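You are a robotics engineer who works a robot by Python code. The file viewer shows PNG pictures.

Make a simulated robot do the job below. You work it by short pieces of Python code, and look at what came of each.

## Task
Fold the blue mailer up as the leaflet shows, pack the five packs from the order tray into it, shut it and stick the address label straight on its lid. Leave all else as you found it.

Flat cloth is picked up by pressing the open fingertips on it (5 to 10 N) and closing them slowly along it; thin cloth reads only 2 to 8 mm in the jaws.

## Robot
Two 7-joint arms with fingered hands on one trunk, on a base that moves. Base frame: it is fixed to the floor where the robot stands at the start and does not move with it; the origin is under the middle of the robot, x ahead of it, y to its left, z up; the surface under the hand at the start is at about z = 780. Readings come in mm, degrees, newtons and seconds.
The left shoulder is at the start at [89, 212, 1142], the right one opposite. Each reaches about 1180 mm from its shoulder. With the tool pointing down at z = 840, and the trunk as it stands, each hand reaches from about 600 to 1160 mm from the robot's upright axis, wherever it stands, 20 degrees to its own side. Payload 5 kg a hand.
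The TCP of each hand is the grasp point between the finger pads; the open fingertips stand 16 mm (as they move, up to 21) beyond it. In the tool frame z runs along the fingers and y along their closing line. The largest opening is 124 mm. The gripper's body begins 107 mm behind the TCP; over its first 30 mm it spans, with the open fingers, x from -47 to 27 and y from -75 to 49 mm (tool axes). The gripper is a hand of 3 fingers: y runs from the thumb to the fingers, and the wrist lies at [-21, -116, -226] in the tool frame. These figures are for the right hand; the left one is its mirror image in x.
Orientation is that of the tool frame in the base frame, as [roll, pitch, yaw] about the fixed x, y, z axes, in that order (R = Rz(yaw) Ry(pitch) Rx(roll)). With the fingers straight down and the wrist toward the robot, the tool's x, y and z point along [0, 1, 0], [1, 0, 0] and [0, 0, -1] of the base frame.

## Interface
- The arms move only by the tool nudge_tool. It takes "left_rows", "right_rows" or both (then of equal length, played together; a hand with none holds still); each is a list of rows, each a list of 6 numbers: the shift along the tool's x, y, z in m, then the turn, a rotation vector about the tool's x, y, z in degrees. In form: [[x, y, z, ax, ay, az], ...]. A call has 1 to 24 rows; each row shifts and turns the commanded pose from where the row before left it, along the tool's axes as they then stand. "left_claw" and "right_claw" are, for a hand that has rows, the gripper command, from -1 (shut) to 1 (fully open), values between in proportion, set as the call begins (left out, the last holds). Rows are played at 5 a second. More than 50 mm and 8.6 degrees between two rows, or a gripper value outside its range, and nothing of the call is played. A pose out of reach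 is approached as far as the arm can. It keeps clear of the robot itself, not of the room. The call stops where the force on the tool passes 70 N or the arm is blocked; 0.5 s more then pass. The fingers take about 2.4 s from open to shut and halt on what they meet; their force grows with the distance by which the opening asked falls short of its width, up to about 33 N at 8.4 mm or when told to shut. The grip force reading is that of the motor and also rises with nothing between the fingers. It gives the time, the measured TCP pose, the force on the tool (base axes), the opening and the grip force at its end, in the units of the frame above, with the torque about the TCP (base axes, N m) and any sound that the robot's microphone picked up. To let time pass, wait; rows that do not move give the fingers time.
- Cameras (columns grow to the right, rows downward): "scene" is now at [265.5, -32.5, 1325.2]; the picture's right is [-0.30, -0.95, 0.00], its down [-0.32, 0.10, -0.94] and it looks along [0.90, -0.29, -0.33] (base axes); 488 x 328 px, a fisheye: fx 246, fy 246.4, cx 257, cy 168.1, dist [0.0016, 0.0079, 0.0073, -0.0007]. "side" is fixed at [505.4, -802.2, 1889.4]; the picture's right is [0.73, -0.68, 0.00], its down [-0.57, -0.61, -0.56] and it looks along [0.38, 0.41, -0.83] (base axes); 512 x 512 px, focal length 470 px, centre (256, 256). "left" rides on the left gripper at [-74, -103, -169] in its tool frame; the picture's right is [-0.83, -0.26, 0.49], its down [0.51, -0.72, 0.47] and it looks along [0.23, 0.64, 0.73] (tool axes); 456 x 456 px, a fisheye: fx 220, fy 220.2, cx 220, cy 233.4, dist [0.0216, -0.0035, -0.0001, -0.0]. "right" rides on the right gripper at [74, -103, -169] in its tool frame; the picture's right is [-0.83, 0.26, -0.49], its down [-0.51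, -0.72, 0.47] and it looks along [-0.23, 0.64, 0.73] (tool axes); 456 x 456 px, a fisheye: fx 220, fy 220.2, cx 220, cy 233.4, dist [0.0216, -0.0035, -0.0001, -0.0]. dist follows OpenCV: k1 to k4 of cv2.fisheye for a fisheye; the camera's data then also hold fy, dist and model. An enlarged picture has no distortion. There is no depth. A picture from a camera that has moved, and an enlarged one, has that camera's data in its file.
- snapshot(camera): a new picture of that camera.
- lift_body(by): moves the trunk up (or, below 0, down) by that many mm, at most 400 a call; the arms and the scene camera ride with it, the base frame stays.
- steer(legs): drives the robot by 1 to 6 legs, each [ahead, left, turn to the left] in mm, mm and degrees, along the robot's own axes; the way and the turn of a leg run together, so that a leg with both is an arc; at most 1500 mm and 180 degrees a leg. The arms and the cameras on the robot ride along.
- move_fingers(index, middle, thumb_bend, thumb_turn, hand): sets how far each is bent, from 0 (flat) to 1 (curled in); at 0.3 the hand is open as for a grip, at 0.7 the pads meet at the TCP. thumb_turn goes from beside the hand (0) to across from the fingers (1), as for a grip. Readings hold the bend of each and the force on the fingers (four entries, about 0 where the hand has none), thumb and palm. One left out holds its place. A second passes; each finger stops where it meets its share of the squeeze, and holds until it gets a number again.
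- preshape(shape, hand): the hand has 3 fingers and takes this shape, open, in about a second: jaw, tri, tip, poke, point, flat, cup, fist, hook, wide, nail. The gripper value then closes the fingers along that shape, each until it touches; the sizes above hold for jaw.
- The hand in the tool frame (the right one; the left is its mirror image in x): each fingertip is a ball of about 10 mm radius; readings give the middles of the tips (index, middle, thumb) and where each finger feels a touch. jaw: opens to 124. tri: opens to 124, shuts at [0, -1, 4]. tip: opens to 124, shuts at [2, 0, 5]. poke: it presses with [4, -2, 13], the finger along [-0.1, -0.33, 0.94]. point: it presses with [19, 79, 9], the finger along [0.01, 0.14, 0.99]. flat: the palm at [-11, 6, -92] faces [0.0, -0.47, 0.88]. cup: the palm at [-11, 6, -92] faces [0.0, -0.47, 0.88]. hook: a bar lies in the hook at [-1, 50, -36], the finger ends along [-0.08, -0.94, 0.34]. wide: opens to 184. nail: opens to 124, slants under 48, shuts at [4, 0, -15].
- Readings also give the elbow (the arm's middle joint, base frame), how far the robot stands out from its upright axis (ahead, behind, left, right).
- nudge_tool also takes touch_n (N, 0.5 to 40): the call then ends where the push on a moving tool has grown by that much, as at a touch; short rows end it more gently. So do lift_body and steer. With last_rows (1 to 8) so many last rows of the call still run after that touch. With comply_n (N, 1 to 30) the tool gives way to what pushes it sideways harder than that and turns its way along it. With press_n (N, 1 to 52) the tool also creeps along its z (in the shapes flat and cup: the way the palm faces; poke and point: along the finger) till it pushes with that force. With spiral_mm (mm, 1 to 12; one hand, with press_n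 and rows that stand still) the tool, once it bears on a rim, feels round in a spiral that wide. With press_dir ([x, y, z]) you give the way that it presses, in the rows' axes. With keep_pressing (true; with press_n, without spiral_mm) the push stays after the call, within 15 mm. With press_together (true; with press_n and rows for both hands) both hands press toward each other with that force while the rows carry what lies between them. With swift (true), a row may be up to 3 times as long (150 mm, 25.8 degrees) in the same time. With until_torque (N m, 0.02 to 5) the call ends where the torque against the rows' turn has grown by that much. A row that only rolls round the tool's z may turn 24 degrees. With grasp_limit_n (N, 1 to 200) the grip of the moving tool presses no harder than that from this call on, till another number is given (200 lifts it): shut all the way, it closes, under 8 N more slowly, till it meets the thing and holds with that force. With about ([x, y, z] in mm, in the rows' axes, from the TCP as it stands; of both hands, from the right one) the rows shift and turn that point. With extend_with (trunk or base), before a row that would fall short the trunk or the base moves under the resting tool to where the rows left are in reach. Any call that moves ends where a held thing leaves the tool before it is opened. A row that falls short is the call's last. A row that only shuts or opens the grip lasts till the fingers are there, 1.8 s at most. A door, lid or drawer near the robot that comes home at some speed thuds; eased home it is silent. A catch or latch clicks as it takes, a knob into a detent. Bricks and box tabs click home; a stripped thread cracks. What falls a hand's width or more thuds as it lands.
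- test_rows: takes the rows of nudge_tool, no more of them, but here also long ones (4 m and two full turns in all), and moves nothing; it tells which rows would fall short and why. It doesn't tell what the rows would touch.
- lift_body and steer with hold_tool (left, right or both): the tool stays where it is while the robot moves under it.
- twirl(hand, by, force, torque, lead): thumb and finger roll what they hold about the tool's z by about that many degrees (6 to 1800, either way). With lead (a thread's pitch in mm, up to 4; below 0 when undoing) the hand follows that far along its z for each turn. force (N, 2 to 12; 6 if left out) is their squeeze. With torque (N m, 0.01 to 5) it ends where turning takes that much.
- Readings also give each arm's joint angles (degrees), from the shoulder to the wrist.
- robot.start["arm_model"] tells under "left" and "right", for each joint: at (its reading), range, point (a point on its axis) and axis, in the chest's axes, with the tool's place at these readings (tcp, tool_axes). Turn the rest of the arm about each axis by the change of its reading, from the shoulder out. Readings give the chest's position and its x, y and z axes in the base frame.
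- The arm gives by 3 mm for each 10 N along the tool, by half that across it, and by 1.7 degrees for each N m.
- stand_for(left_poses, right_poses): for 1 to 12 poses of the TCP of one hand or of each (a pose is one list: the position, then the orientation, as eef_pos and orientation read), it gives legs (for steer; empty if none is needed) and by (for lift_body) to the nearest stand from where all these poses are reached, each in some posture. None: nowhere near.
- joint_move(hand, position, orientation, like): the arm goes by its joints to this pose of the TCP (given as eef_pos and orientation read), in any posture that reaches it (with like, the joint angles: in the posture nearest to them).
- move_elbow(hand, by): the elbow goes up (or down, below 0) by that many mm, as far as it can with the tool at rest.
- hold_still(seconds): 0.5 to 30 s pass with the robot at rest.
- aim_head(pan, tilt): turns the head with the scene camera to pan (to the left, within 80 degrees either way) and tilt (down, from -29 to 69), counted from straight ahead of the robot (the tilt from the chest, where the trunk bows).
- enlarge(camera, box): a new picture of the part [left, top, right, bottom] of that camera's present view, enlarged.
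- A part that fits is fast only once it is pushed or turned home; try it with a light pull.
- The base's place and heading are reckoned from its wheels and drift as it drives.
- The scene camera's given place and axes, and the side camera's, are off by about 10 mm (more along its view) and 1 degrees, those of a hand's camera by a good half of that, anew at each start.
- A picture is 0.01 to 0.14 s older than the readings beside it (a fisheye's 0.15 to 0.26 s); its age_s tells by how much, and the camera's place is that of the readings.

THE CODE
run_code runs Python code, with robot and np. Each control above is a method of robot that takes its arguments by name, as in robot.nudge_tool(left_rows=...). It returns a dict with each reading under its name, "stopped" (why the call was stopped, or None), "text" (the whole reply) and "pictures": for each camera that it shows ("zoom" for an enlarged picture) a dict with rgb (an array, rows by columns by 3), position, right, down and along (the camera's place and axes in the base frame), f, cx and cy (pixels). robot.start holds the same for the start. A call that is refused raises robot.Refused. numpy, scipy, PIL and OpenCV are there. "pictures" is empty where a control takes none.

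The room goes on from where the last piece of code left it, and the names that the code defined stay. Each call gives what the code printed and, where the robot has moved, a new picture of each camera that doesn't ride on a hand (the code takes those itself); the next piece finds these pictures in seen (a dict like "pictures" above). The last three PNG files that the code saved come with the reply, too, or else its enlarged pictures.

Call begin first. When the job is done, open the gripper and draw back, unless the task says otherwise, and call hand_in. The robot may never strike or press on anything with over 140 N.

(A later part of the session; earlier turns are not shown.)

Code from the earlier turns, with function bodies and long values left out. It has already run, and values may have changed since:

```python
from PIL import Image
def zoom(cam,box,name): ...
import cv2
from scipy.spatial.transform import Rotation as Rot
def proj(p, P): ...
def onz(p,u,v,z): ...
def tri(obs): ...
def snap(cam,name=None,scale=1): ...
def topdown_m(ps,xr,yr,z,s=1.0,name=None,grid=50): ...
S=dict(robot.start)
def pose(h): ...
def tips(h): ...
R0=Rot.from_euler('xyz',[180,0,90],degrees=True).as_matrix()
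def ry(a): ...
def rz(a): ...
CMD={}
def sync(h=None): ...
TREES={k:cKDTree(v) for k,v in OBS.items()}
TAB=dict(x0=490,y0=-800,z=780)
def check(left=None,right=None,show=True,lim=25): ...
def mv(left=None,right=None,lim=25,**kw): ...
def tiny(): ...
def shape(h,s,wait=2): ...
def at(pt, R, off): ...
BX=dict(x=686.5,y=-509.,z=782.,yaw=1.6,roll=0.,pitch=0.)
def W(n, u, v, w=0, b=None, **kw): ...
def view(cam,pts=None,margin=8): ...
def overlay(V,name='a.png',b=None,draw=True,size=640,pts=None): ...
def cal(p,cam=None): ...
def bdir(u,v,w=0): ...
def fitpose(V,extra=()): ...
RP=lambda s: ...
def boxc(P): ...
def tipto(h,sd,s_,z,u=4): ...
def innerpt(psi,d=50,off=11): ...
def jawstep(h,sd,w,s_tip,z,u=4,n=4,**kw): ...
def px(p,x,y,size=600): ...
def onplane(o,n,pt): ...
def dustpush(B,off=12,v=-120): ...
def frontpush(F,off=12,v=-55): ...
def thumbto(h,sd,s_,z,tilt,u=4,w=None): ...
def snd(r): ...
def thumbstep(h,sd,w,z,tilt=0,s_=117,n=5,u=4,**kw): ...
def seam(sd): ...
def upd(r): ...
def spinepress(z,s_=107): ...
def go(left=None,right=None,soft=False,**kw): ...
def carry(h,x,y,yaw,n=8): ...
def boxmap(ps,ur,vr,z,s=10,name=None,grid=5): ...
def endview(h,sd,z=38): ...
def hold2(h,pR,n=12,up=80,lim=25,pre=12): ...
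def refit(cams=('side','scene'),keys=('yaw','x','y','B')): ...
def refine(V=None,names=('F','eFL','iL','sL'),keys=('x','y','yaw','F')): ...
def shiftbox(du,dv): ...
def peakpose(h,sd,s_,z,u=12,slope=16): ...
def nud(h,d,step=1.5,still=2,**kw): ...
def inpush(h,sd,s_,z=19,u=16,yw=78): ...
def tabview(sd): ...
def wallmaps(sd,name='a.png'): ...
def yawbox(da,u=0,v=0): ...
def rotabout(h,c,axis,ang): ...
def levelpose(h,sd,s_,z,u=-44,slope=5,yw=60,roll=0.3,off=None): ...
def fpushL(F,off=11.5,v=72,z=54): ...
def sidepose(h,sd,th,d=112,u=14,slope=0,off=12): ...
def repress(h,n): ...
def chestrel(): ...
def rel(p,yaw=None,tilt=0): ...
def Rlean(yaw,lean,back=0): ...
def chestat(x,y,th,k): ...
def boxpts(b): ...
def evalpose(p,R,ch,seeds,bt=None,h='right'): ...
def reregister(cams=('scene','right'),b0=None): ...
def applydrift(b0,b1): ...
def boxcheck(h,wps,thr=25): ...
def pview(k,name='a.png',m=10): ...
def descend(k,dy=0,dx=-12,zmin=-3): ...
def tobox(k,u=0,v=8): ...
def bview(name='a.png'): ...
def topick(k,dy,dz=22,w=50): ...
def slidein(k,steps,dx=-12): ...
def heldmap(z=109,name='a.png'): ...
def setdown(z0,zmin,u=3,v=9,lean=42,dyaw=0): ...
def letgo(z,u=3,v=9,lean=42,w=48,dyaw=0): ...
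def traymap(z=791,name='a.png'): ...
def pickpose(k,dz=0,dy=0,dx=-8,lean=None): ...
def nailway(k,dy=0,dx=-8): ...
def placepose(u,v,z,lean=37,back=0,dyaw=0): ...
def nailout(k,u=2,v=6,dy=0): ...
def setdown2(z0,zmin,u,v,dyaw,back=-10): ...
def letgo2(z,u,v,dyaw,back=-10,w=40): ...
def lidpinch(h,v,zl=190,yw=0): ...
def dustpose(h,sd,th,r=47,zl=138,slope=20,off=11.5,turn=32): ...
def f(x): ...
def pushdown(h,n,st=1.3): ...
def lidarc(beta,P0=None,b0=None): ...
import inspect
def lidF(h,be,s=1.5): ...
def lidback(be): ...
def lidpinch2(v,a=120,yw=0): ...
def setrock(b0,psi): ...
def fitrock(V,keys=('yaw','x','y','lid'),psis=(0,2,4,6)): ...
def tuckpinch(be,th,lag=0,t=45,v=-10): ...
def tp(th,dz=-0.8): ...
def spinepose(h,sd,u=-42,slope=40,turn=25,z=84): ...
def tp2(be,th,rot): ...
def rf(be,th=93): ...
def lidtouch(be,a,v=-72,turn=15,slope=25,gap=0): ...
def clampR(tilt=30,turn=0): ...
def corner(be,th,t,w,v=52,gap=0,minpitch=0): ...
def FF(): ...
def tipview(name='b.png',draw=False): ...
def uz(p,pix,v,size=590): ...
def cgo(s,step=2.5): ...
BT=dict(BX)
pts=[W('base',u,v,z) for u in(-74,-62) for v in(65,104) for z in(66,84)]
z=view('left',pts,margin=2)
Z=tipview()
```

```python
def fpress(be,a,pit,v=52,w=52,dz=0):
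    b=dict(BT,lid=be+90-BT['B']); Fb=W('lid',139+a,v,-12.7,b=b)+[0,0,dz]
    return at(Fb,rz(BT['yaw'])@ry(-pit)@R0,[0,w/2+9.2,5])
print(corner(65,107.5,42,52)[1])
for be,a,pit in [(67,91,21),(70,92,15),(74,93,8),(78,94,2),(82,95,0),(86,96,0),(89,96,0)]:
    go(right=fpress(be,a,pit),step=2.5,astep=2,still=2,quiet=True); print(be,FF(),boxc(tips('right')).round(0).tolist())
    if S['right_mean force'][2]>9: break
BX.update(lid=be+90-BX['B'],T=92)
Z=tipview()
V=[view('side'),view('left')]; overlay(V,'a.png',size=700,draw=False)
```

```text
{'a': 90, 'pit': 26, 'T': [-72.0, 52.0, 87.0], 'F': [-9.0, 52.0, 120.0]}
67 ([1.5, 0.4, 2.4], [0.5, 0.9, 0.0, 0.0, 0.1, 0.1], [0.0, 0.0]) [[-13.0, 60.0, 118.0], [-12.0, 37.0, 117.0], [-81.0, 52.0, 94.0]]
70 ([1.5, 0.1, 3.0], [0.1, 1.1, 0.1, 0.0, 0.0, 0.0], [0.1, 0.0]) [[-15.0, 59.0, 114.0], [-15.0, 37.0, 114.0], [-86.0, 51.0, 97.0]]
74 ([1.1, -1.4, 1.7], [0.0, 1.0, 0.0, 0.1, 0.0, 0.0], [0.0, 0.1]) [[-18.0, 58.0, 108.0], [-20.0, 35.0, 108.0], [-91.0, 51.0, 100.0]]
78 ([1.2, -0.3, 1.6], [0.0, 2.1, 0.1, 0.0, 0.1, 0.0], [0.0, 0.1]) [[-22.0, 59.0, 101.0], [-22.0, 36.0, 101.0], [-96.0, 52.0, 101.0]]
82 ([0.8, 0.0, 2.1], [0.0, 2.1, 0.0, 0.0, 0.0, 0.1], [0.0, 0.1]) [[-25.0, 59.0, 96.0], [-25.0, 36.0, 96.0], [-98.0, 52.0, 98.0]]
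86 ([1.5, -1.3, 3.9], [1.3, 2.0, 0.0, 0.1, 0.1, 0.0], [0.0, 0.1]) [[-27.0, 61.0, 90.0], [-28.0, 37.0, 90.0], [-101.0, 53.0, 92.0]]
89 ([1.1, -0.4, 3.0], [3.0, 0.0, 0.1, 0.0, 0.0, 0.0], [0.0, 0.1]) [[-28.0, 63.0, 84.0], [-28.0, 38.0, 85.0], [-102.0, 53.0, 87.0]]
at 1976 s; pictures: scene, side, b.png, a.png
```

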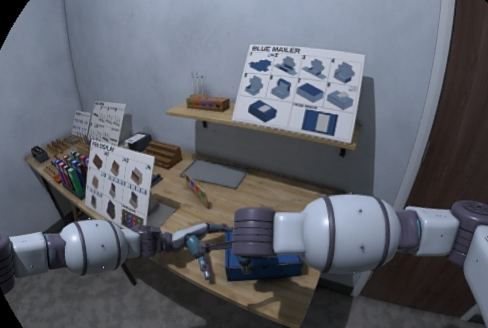

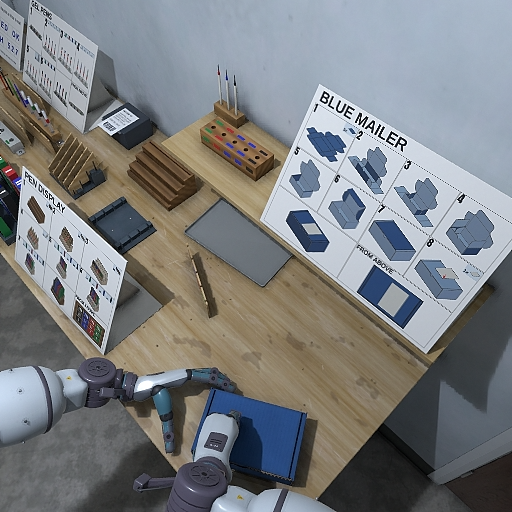

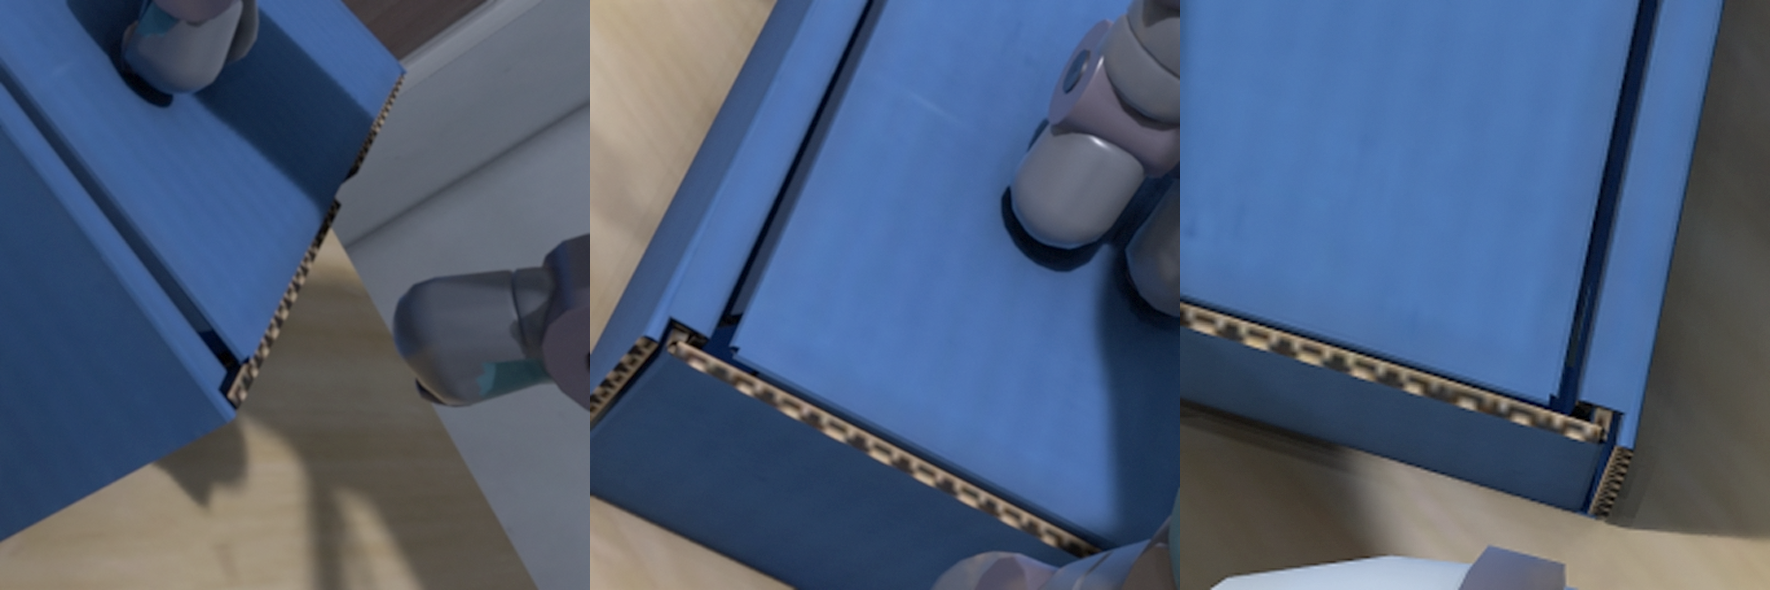

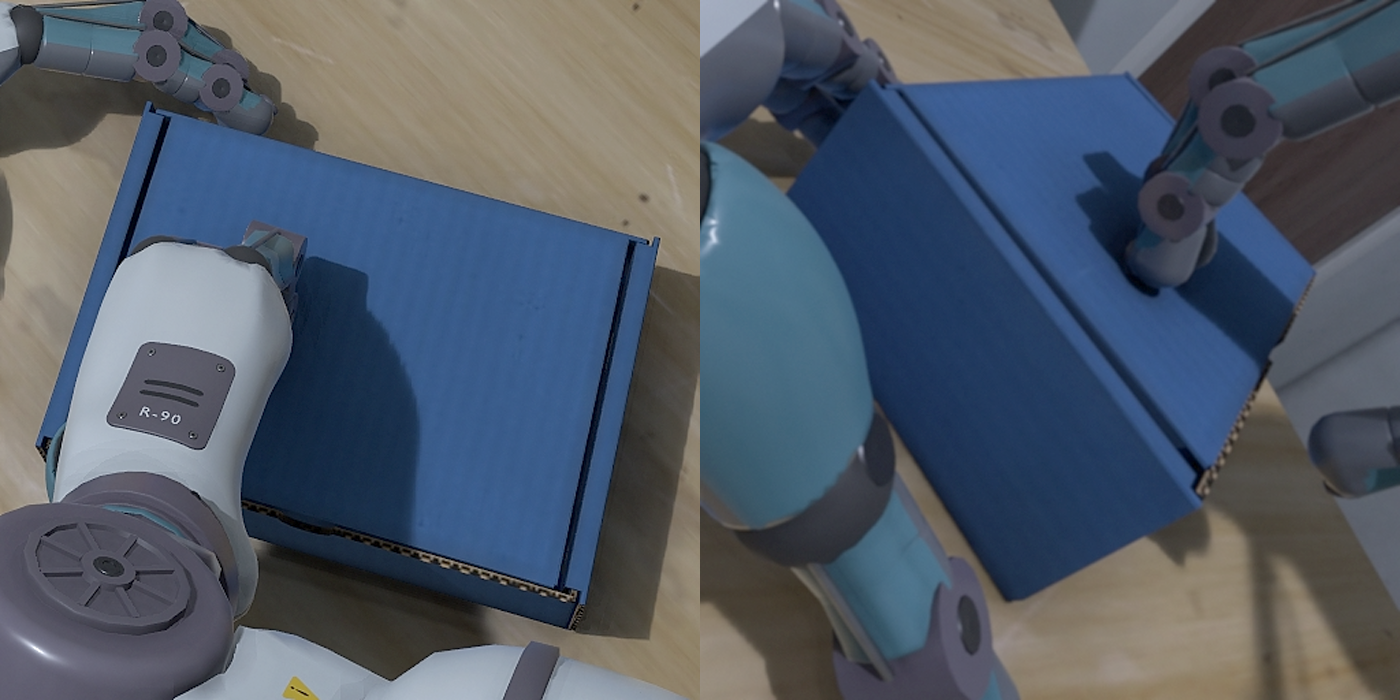

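```python
for be in (90,91):
    go(right=fpress(be,96,0),step=1.5,still=4,quiet=True); print(be,FF(),boxc(tips('right')).round(0).tolist())
    if S['right_mean force'][2]>6: break
upd(robot.hold_still(seconds=2))
p,R=CMD['right']
go(right=(p+[0,0,15],R),step=3,quiet=True)
mv(right=[(p+[0,0,70],R),(W('base',-40,-170,260),rz(BX['yaw']+10)@R0)],step=20,quiet=True)
upd(robot.hold_still(seconds=5))
BX.update(lid=89,T=90)
V=refit(keys=('yaw','x','y'))
V=[view('side'),view('scene'),view('left')]; overlay(V,'a.png',size=590,draw=False); Z=tipview()
```

```text
90 ([0.5, 0.6, 2.4], [2.2, 0.0, 0.0, 0.0, 0.1, 0.1], [0.0, 0.0]) [[-31.0, 62.0, 81.0], [-29.0, 38.0, 82.0], [-103.0, 53.0, 84.0]]
91 ([0.4, -0.1, 2.2], [1.9, 0.1, 0.1, 0.0, 0.0, 0.1], [0.1, 0.0]) [[-30.0, 63.0, 81.0], [-29.0, 38.0, 81.0], [-102.0, 53.0, 83.0]]
{'yaw': 33.0, 'x': 656.2, 'y': -600.9}
at 1991 s; pictures: scene, side, a.png, b.png
```

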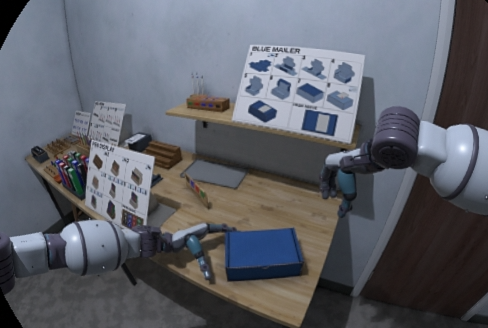

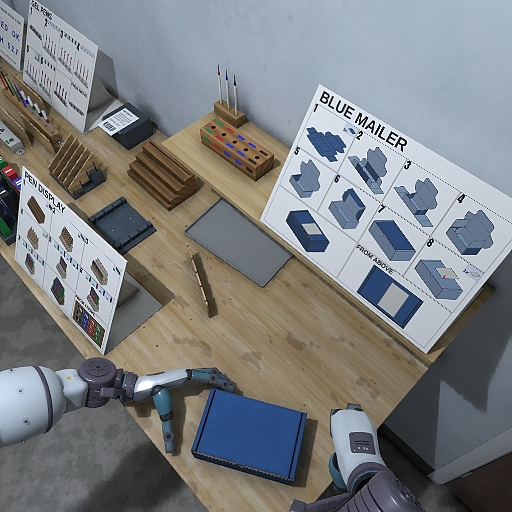

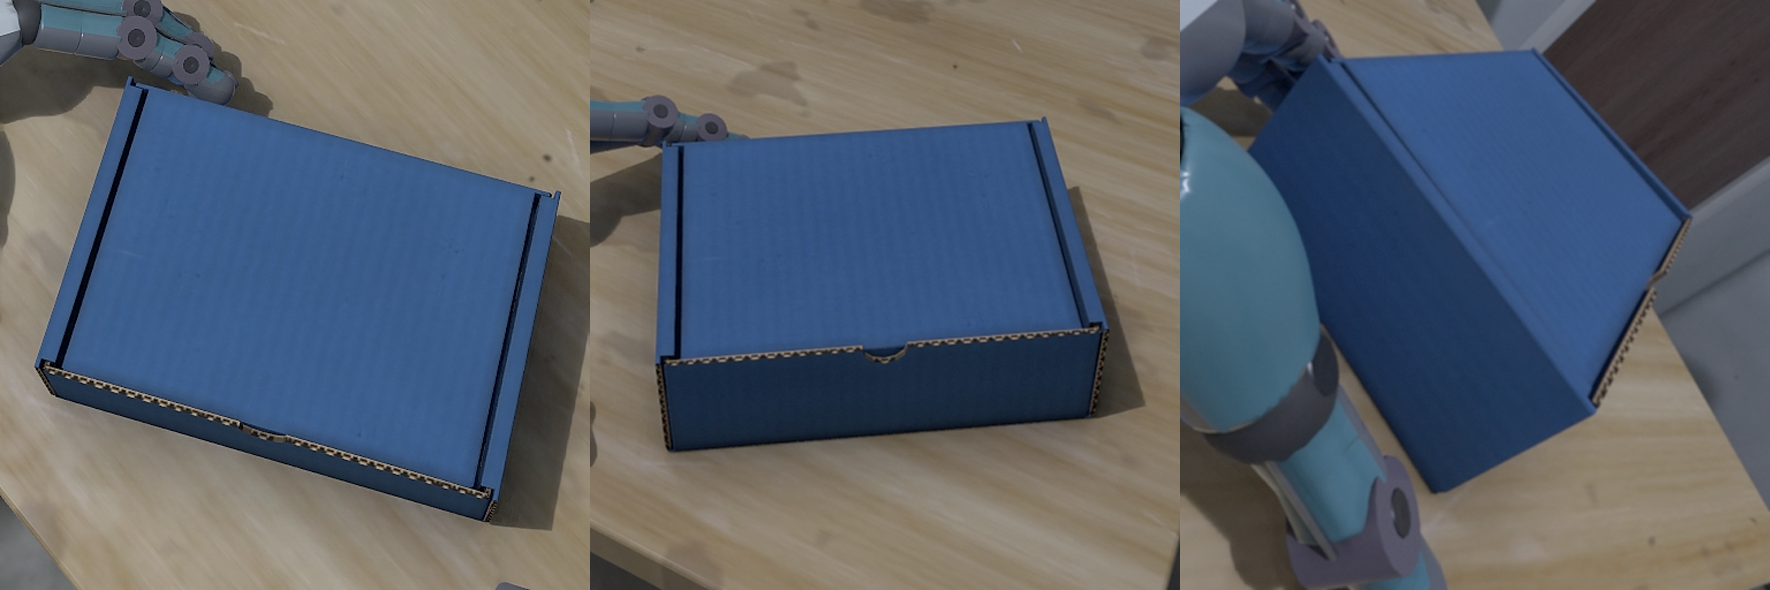

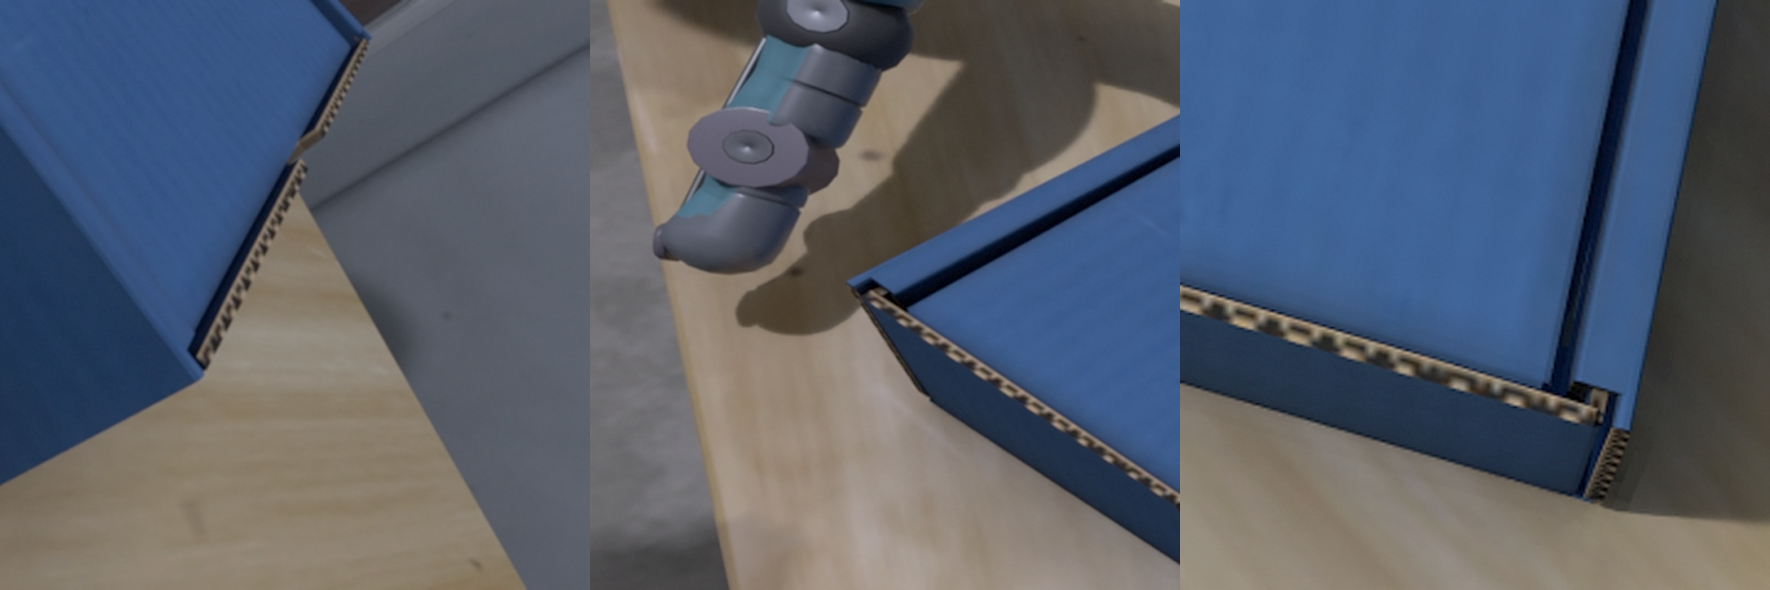

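```python
p,R=CMD['left']
go(left=(p+bdir(8,4,4),R),step=4,quiet=True)
mv(left=[(p+bdir(5,30,40),R),(p+bdir(-70,40,150),R)],step=12,quiet=True,lim=15)
z1=robot.enlarge(camera='side',box=[355,255,430,330])['pictures']['zoom']
z2=robot.enlarge(camera='side',box=[405,240,490,325])['pictures']['zoom']
z3=robot.enlarge(camera='side',box=[90,85,170,165])['pictures']['zoom']
Image.fromarray(np.hstack([cv2.resize(z['rgb'].astype(np.uint8),(590,590),interpolation=cv2.INTER_CUBIC) for z in(z1,z2,z3)])).save('a.png')
z4=robot.enlarge(camera='scene',box=[295,80,365,140])['pictures']['zoom']
Image.fromarray(z4['rgb'].astype(np.uint8)).resize((980,840),Image.BICUBIC).save('b.png')
print(S['left_joint angles'])
```

```text
[109.6, 61.3, -109.5, 104.3, -4.0, 28.7, 149.8]
at 1996 s; pictures: scene, side, a.png, b.png
```

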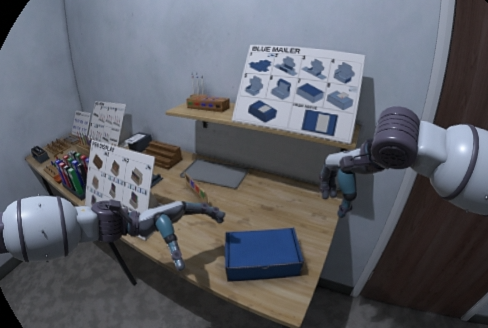

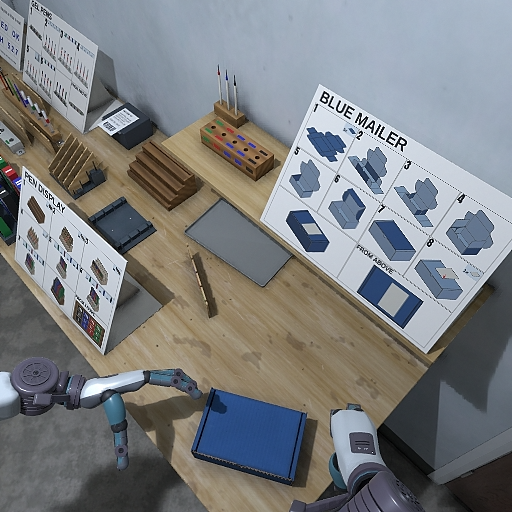

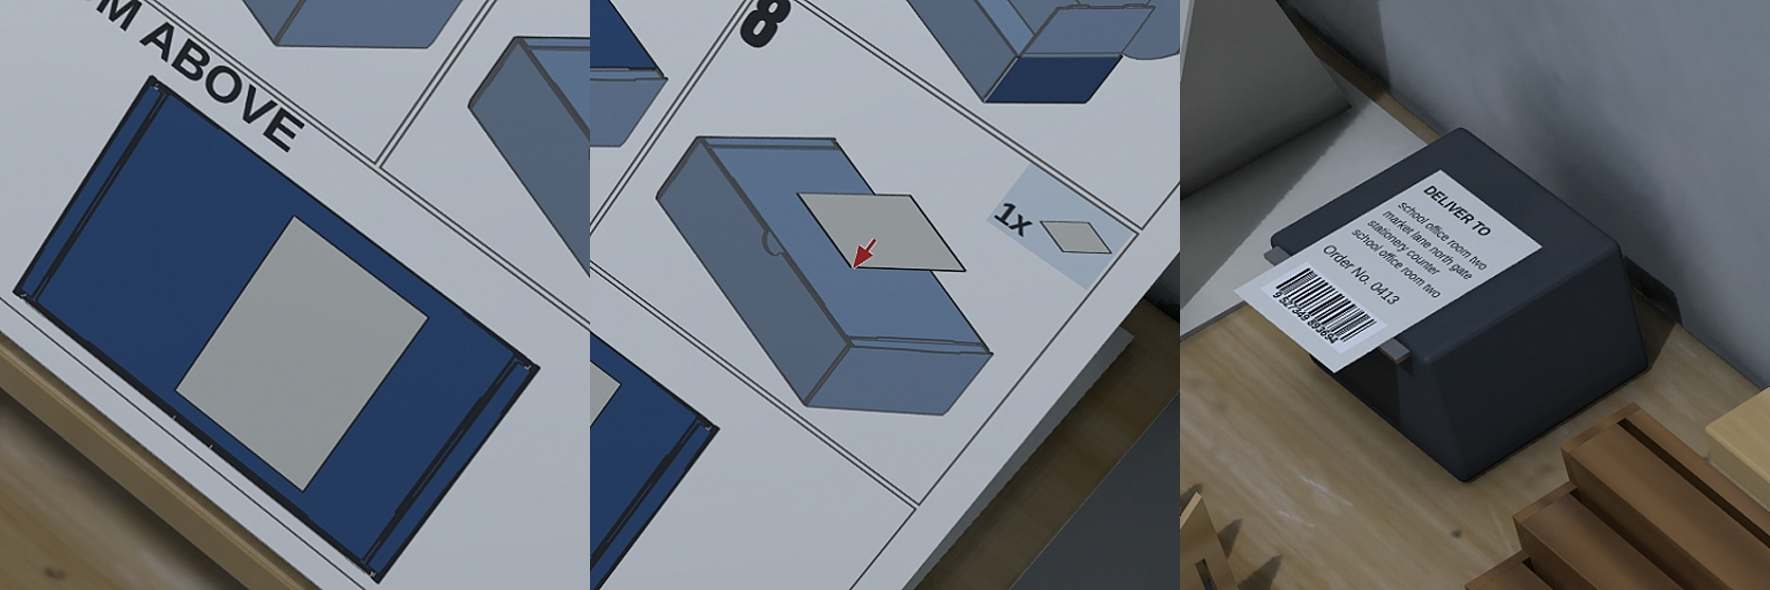

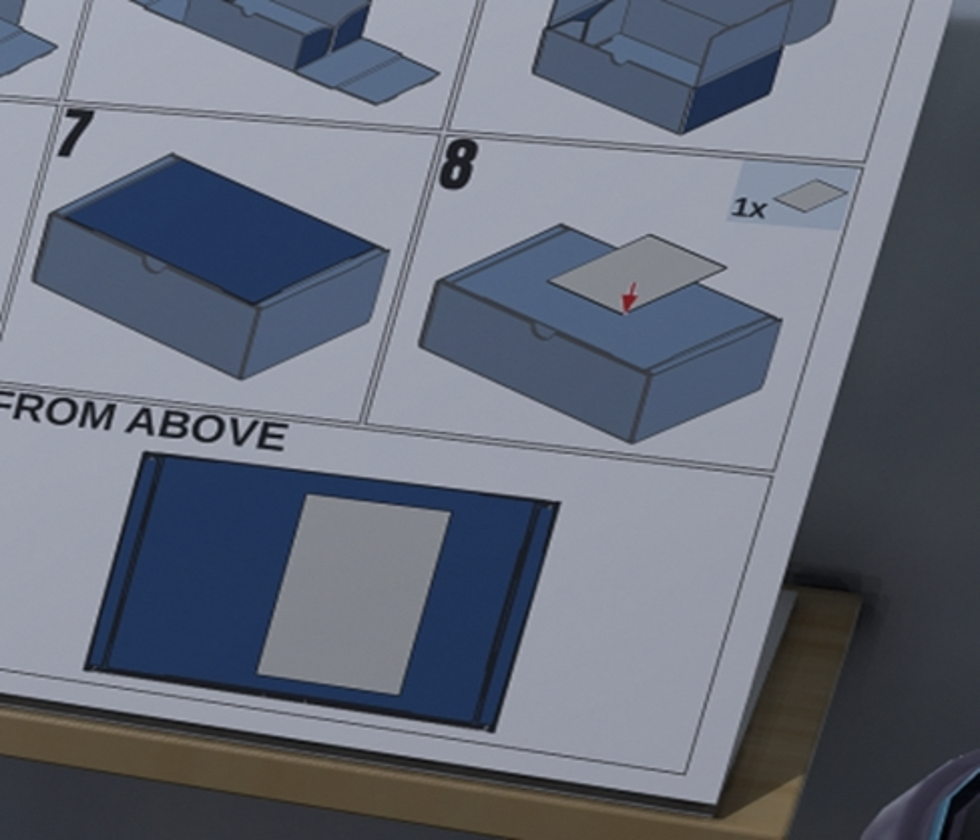

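```python
src=np.float32([(152,75),(540,368),(378,583),(13,291)]); dst=np.float32([(71,109),(71,-109),(-71.3,-109),(-71.3,109)])
Hm=cv2.getPerspectiveTransform(src,dst)
L=cv2.perspectiveTransform(np.float32([[(294,215),(428,318),(303,492),(175,389)]]),Hm)[0]; print(L.round(1),L.mean(0))
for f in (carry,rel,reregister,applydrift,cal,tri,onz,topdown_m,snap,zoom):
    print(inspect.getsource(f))
print(S['robot x, y, heading'],TREES.keys(),TAB)
print({k:v for k,v in S.items() if not k.startswith(('left','right'))})
```

```text
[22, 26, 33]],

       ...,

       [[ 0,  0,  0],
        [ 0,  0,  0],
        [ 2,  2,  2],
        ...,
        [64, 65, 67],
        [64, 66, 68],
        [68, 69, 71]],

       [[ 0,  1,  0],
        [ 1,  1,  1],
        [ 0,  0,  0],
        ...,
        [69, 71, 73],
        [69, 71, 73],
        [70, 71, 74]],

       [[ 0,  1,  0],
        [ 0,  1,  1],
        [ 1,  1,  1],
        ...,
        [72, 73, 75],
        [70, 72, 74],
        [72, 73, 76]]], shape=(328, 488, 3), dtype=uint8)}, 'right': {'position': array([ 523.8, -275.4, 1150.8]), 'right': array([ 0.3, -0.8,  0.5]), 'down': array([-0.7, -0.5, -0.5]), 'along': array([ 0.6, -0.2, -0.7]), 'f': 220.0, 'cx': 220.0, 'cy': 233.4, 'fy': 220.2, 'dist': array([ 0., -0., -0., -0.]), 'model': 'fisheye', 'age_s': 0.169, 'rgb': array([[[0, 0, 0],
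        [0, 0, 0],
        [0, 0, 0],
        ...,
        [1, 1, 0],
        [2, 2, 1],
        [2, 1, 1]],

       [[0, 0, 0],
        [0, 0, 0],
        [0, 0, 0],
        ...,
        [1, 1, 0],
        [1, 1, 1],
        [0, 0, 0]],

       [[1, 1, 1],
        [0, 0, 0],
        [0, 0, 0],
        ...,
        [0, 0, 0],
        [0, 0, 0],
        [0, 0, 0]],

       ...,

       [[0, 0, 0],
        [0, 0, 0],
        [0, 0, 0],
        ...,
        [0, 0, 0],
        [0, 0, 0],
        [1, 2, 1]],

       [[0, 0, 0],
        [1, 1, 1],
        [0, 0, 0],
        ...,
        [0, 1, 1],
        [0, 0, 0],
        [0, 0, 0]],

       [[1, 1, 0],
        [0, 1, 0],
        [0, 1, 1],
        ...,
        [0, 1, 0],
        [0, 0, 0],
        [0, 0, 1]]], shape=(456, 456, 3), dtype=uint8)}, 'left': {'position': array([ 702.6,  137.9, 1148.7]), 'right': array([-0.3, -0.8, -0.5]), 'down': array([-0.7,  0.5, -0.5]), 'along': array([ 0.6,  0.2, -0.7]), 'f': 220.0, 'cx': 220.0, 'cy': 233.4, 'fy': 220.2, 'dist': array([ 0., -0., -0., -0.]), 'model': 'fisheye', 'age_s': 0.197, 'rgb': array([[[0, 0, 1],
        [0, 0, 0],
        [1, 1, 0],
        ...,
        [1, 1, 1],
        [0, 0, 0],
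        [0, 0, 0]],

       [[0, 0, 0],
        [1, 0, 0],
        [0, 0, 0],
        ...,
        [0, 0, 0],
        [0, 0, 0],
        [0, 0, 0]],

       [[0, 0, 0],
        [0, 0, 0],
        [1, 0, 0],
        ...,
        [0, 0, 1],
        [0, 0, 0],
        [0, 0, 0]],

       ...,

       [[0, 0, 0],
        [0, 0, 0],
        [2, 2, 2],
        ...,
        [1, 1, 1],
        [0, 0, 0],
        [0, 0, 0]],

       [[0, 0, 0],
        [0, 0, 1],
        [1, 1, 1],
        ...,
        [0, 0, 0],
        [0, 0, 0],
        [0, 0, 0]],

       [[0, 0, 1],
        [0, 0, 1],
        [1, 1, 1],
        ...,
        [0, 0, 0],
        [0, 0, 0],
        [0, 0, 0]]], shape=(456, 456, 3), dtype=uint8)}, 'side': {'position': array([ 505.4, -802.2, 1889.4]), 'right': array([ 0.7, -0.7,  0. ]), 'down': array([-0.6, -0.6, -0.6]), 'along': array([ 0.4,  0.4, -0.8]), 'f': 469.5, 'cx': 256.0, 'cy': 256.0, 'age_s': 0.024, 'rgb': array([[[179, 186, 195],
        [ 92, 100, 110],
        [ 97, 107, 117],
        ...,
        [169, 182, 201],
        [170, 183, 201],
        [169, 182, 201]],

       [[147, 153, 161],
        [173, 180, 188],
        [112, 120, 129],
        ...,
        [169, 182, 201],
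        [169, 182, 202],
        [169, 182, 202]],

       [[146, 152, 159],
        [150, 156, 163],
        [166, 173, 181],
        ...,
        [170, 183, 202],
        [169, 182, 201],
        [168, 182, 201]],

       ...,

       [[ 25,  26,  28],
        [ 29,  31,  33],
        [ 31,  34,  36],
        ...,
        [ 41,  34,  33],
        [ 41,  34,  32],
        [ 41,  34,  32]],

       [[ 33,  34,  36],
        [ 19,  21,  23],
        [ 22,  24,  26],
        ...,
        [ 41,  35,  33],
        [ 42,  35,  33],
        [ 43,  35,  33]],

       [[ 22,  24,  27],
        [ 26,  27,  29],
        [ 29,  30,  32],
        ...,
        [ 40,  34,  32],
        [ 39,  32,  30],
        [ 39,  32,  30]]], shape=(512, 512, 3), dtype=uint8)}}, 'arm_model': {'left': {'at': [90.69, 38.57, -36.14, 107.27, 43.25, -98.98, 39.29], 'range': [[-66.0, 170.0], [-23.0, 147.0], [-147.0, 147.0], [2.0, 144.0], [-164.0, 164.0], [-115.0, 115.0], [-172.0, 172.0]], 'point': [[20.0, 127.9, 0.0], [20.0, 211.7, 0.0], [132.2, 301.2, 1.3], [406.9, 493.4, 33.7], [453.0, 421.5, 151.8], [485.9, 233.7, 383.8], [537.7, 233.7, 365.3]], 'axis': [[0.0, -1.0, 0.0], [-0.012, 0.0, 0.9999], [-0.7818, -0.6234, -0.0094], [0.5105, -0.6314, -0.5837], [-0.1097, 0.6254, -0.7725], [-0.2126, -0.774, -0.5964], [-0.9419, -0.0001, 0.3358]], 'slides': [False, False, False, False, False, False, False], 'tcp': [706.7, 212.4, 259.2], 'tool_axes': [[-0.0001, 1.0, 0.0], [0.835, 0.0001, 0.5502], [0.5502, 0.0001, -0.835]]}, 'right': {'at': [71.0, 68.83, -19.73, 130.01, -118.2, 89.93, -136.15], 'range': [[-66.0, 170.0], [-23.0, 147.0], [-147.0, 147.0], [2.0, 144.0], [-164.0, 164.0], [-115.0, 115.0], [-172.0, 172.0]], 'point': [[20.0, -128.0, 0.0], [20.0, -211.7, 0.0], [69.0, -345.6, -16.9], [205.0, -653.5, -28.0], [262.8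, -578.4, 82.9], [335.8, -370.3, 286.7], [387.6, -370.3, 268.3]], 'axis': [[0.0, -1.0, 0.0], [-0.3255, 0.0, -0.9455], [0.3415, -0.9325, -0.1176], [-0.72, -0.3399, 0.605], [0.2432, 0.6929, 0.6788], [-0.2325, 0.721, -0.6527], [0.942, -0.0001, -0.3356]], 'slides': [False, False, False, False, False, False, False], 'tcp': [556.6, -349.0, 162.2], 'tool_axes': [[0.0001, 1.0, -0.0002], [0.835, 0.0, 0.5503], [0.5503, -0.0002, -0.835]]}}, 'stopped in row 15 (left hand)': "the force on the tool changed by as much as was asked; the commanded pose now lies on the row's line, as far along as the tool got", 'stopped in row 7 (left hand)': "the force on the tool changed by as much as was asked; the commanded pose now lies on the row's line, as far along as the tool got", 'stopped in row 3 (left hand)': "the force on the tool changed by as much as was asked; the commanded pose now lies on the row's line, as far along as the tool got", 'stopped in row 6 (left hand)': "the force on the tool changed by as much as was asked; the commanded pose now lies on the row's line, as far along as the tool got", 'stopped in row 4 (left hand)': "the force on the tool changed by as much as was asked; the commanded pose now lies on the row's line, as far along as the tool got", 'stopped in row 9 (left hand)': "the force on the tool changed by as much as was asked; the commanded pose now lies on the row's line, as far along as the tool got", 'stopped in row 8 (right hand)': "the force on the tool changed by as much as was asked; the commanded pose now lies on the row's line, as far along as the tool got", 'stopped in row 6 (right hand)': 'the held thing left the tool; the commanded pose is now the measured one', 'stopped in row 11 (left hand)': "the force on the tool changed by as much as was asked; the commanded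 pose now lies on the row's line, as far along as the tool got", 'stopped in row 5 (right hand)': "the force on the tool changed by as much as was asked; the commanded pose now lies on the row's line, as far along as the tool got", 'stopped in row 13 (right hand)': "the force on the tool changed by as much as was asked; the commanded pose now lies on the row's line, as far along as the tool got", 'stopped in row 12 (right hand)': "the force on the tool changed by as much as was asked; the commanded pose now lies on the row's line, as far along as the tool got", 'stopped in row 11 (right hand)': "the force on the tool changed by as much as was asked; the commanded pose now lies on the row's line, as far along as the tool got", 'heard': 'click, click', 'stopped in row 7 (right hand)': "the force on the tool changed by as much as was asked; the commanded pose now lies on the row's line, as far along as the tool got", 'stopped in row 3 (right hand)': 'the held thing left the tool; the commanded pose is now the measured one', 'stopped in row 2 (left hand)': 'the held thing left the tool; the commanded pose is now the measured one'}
at 1996 s; pictures: none, as the robot has not moved
```

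```python
print(L.round(1),L.mean(0))
print(S['robot x, y, heading'],TREES.keys(),TAB)
print([k for k in S if not k.startswith(('left','right','stopped'))])
```

```text
[[ 57.3  18.2]
 [ 56.8 -57.2]
 [-57.8 -57.7]
 [-57.3  18. ]] [ -0.3 -19.7]
[16.3, -928.5, 30.2] dict_keys(['board', 'shelf', 'divider', 'wall']) {'x0': 496, 'y0': -790, 'z': 781}
['text', 'clock', 'trunk travel left (down, up)', 'robot x, y, heading', 'stands out', 'chest position', 'chest axes', 'head pan, tilt', 'pictures', 'arm_model', 'heard']
at 1996 s; pictures: none, as the robot has not moved
```

```python
z3['cam']='side'; zc=cal(z3); s=zc['rgb'].shape[0]/590
pix=np.array([(264,170),(362,247),(156,371),(54,289)],float)
for zz in (830,850,870,890):
    P=np.array([onz(zc,*((q+0.5)*s-0.5),zz) for q in pix]); print(zz,P[:,:2].round(0).tolist(),[round(np.linalg.norm(P[i]-P[(i+1)%4]),1) for i in range(4)])
p=snap('side'); p['cam']='side'; p=cal(p)
topdown_m([p],(450,1150),(-100,800),800,s=1.3,name='a.png')
print(S['stands out'],S['chest position'],S['trunk travel left (down, up)'])
```

```text
830 [[1055.0, 489.0], [1058.0, 413.0], [944.0, 405.0], [939.0, 482.0]] [np.float64(76.1), np.float64(115.1), np.float64(77.9), np.float64(116.6)]
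850 [[1045.0, 464.0], [1048.0, 390.0], [935.0, 382.0], [930.0, 458.0]] [np.float64(74.6), np.float64(112.9), np.float64(76.4), np.float64(114.4)]
870 [[1034.0, 440.0], [1037.0, 367.0], [927.0, 359.0], [922.0, 434.0]] [np.float64(73.1), np.float64(110.7), np.float64(74.9), np.float64(112.1)]
890 [[1023.0, 415.0], [1026.0, 343.0], [918.0, 336.0], [914.0, 409.0]] [np.float64(71.7), np.float64(108.5), np.float64(73.4), np.float64(109.9)]
[769.0, 260.0, 704.0, 699.0] [59.3, -902.1, 1263.5] [-447.0, 116.0]
at 1996 s; pictures: a.png
```

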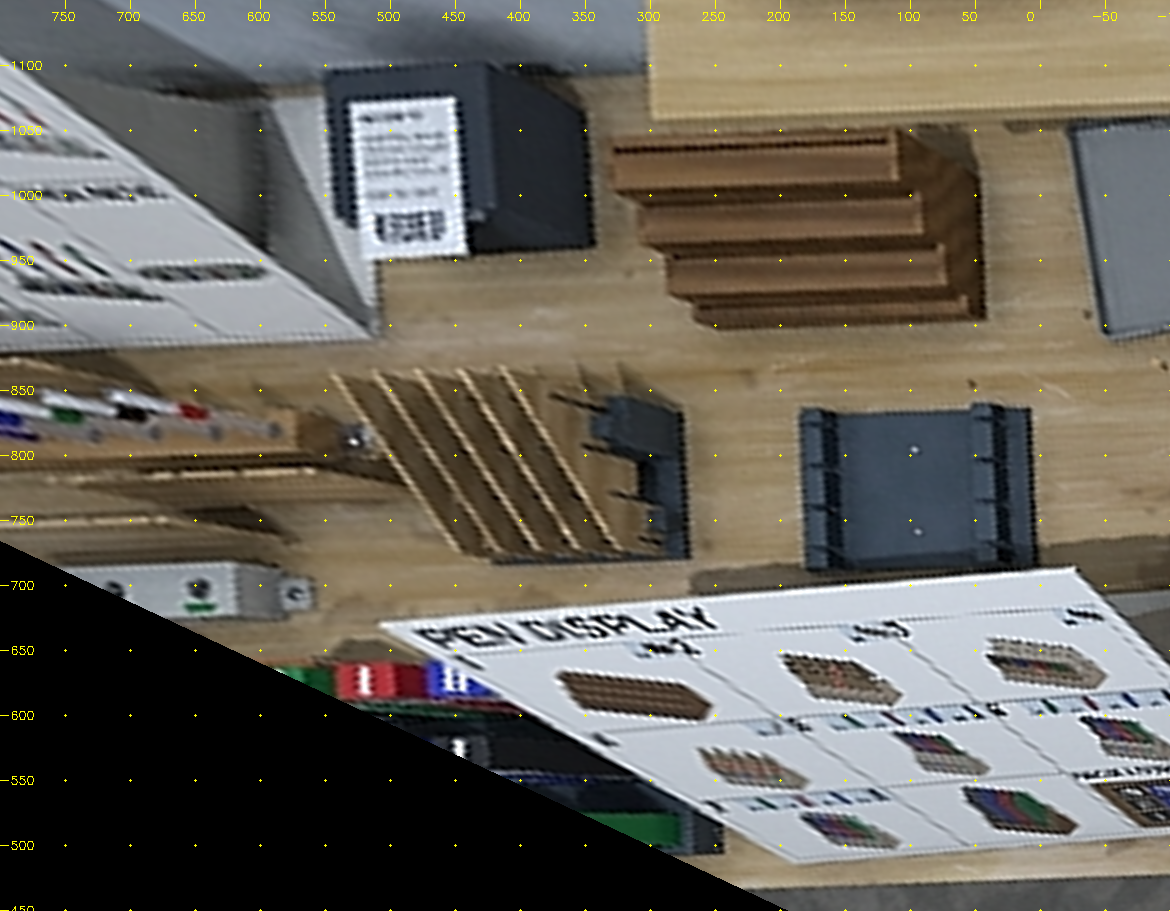

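```python
shape('left','jaw',0.5)
pl=rel([470,300,1130],-15,0); pr=rel([470,-300,1130],15,0)
print(check(left=[(CMD['left'][0]+[0,0,100],CMD['left'][1]),pl],right=[pr]))
```

```text
left jaw [[-7.5, 72.4, 3.4], [15.0, 72.2, 5.1], [0.4, -72.6, 2.3]]
check: left hand would fall short: row 2 (row 2: joint 3, 7 at its end (1 is at the shoulder); short by 195.0 mm and 50.0 degrees; the last pose is in reach with the trunk moved by -100.0 mm; with extend_with the robot looks for a place from which the rows are in reach)
right hand would fall short: row 1, 2 (row 1: joint 4 at its end (1 is at the shoulder); short by 21.0 mm and 0.0 degrees; the last pose is in reach with the trunk moved by -50.0 mm; with extend_with the robot looks for a place from which the rows are in reach)
left fingertips at the last pose, as now bent (base frame): [[343.0, -421.0, 1126.0], [337.0, -398.0, 1125.0], [201.0, -451.0, 1128.0]]
right fingertips at the last pose, as now bent (base frame): [[592.0, -919.0, 1127.0], [610.0, -935.0, 1126.0], [547.0, -976.0, 1128.0]] {} {'left': (array([ 165.,   89., -119.,  142.,  -97.,   72.,  170.]), 272, array([-238., -277., 1273.])), 'right': (array([113.,  91., -69., 142.,  81., -72.,  42.]), 38, array([  442., -1479.,  1267.]))}
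False
at 1999 s; pictures: scene, side
```

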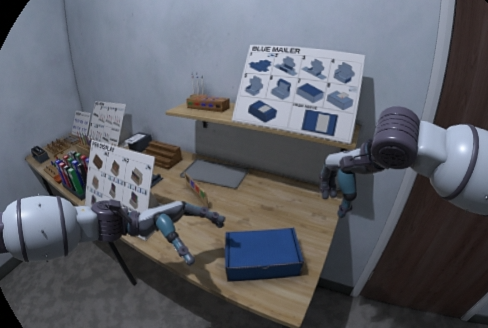

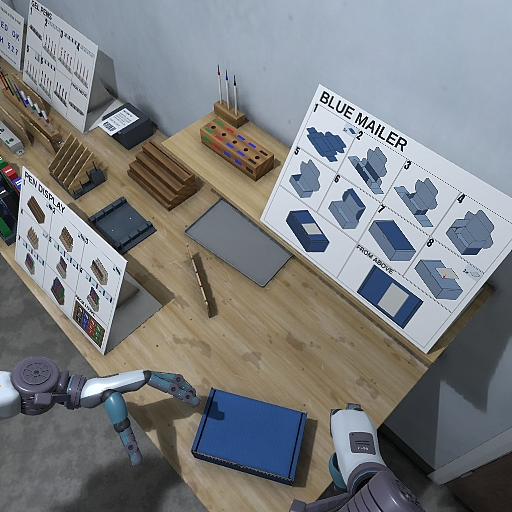

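```python
b_before=dict(BX)
r=upd(robot.steer(legs=[[-330,0,0]])); sync(); print(r['stopped'],S['robot x, y, heading'])
pl=rel([660,260,1100],-10,0); pr=rel([660,-260,1100],10,0)
def rpy(R): return [float(x) for x in Rot.from_matrix(R).as_euler('xyz',degrees=True)]
print(pl[0],pr[0],pose('left')[0],pose('right')[0])
mv(right=pr,quiet=True)
r=upd(robot.joint_move(hand='left',position=[float(x) for x in pl[0]],orientation=rpy(pl[1]),like=[90,45,-45,115,55,-90,35])); sync(); print(r['stopped'],S['left_joint angles'],S['right_joint angles'],S['stands out'])
r=upd(robot.aim_head(pan=60,tilt=35))
```

```text
None [-259.2, -1090.5, 29.7]
[ 185.3 -537.7 1100. ] [ 442.9 -989.3 1100. ] [ 246.8 -672.3  967.7] [ 438.3 -928.8 1039.8]
None [83.5, 59.6, -41.1, 124.0, 61.4, -87.9, 41.3] [110.1, 68.8, -73.6, 124.3, 67.9, -74.2, 47.2] [762.0, 260.0, 707.0, 730.0]
at 2010 s; pictures: scene, side
```

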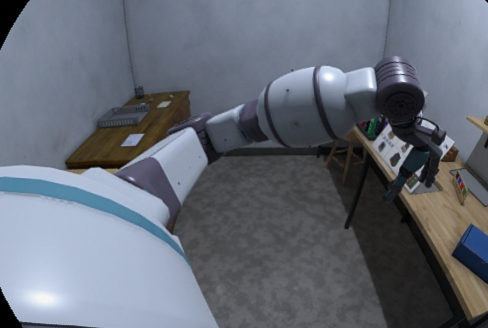

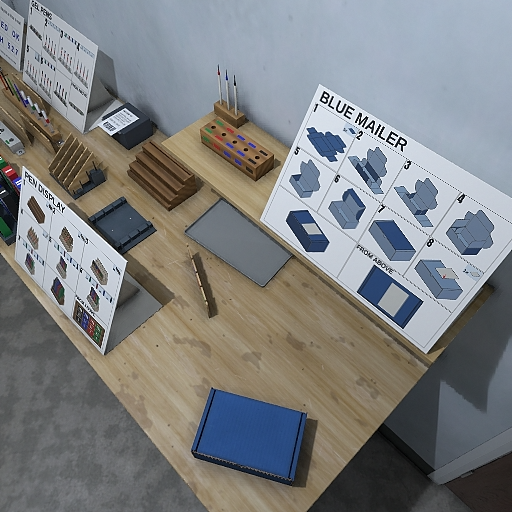

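```python
p=snap('scene'); p['cam']='scene'; pc=cal(p)
print('desk',[onz(pc,u,v,750).round(0) for u,v in((190,92),(188,125),(170,160))],'stool',onz(pc,343,182,0).round(0),'leg',onz(pc,347,227,0).round(0))
r=upd(robot.steer(legs=[[0,0,-29.7],[0,1290,0]])); sync(); print(r['stopped'],S['robot x, y, heading'])
r=upd(robot.aim_head(pan=5,tilt=25))
```

```text
desk [array([-806., 1269.,  750.]), array([-622.,  522.,  750.]), array([-610.,  102.,  750.])] stool [646. 885.   0.] leg [530. 315.   0.]
None [-286.5, 166.3, 1.7]
at 2027 s; pictures: scene, side
```

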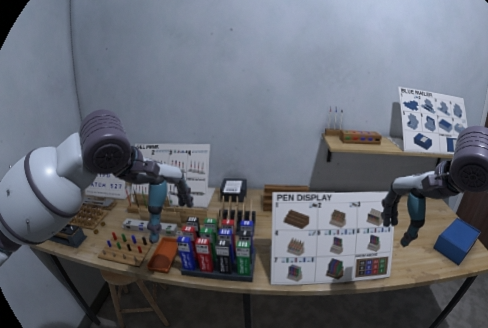

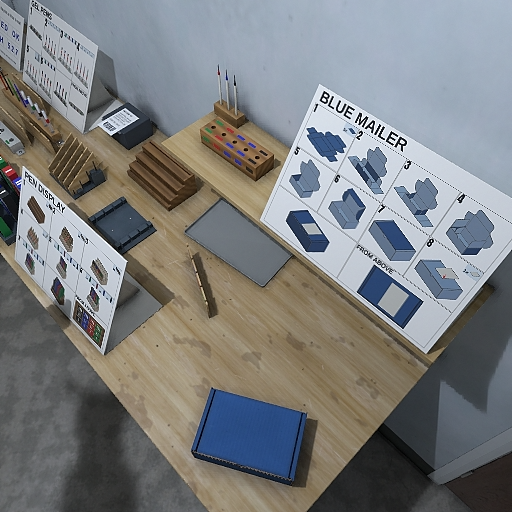

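```python
z=robot.enlarge(camera='scene',box=[170,160,290,280])['pictures']['zoom']; z['cam']='scene'; zA=cal(z)
Image.fromarray(z['rgb'].astype(np.uint8)).resize((1000,1000),Image.BICUBIC).save('a.png')
print(zA['position'],S['chest position'])
```

```text
[ -27.9  187.7 1424.2] [-234.9, 172.8, 1263.7]
at 2029 s; pictures: a.png
```

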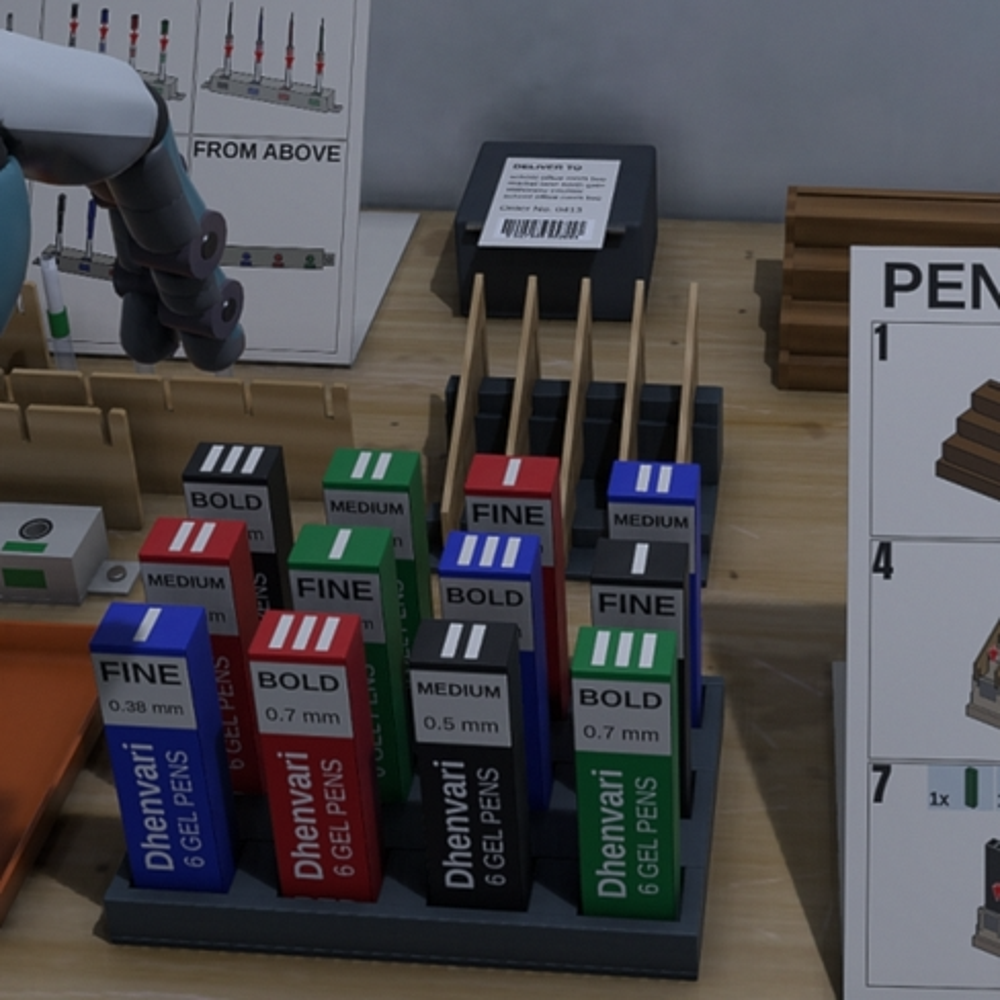

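```python
pl=rel([680,330,1160],-10,0); pr=rel([660,-330,1170],10,0)
mv(left=pl,right=pr,quiet=True,lim=10)
r=upd(robot.steer(legs=[[340,0,-1.7]])); sync(); print(r['stopped'],S['robot x, y, heading'],S['stands out'])
r=upd(robot.aim_head(pan=14,tilt=35))
p=snap('scene'); p['cam']='scene'; pc=cal(p)
uv=proj(pc,np.array([[950,400,860.]]))[0]; print(uv)
x0,y0=int(uv[0]-55),int(uv[1]-45)
z=robot.enlarge(camera='scene',box=[x0,y0,x0+110,y0+110])['pictures']['zoom']; z['cam']='scene'; zB=cal(z)
Image.fromarray(z['rgb'].astype(np.uint8)).resize((1000,1000),Image.BICUBIC).save('a.png')
p=snap('left','b.png',2)
```

```text
None [46.0, 175.2, 0.7] [777.0, 260.0, 726.0, 748.0]
[252.8 183.4]
at 2038 s; pictures: scene, side, a.png, b.png
```

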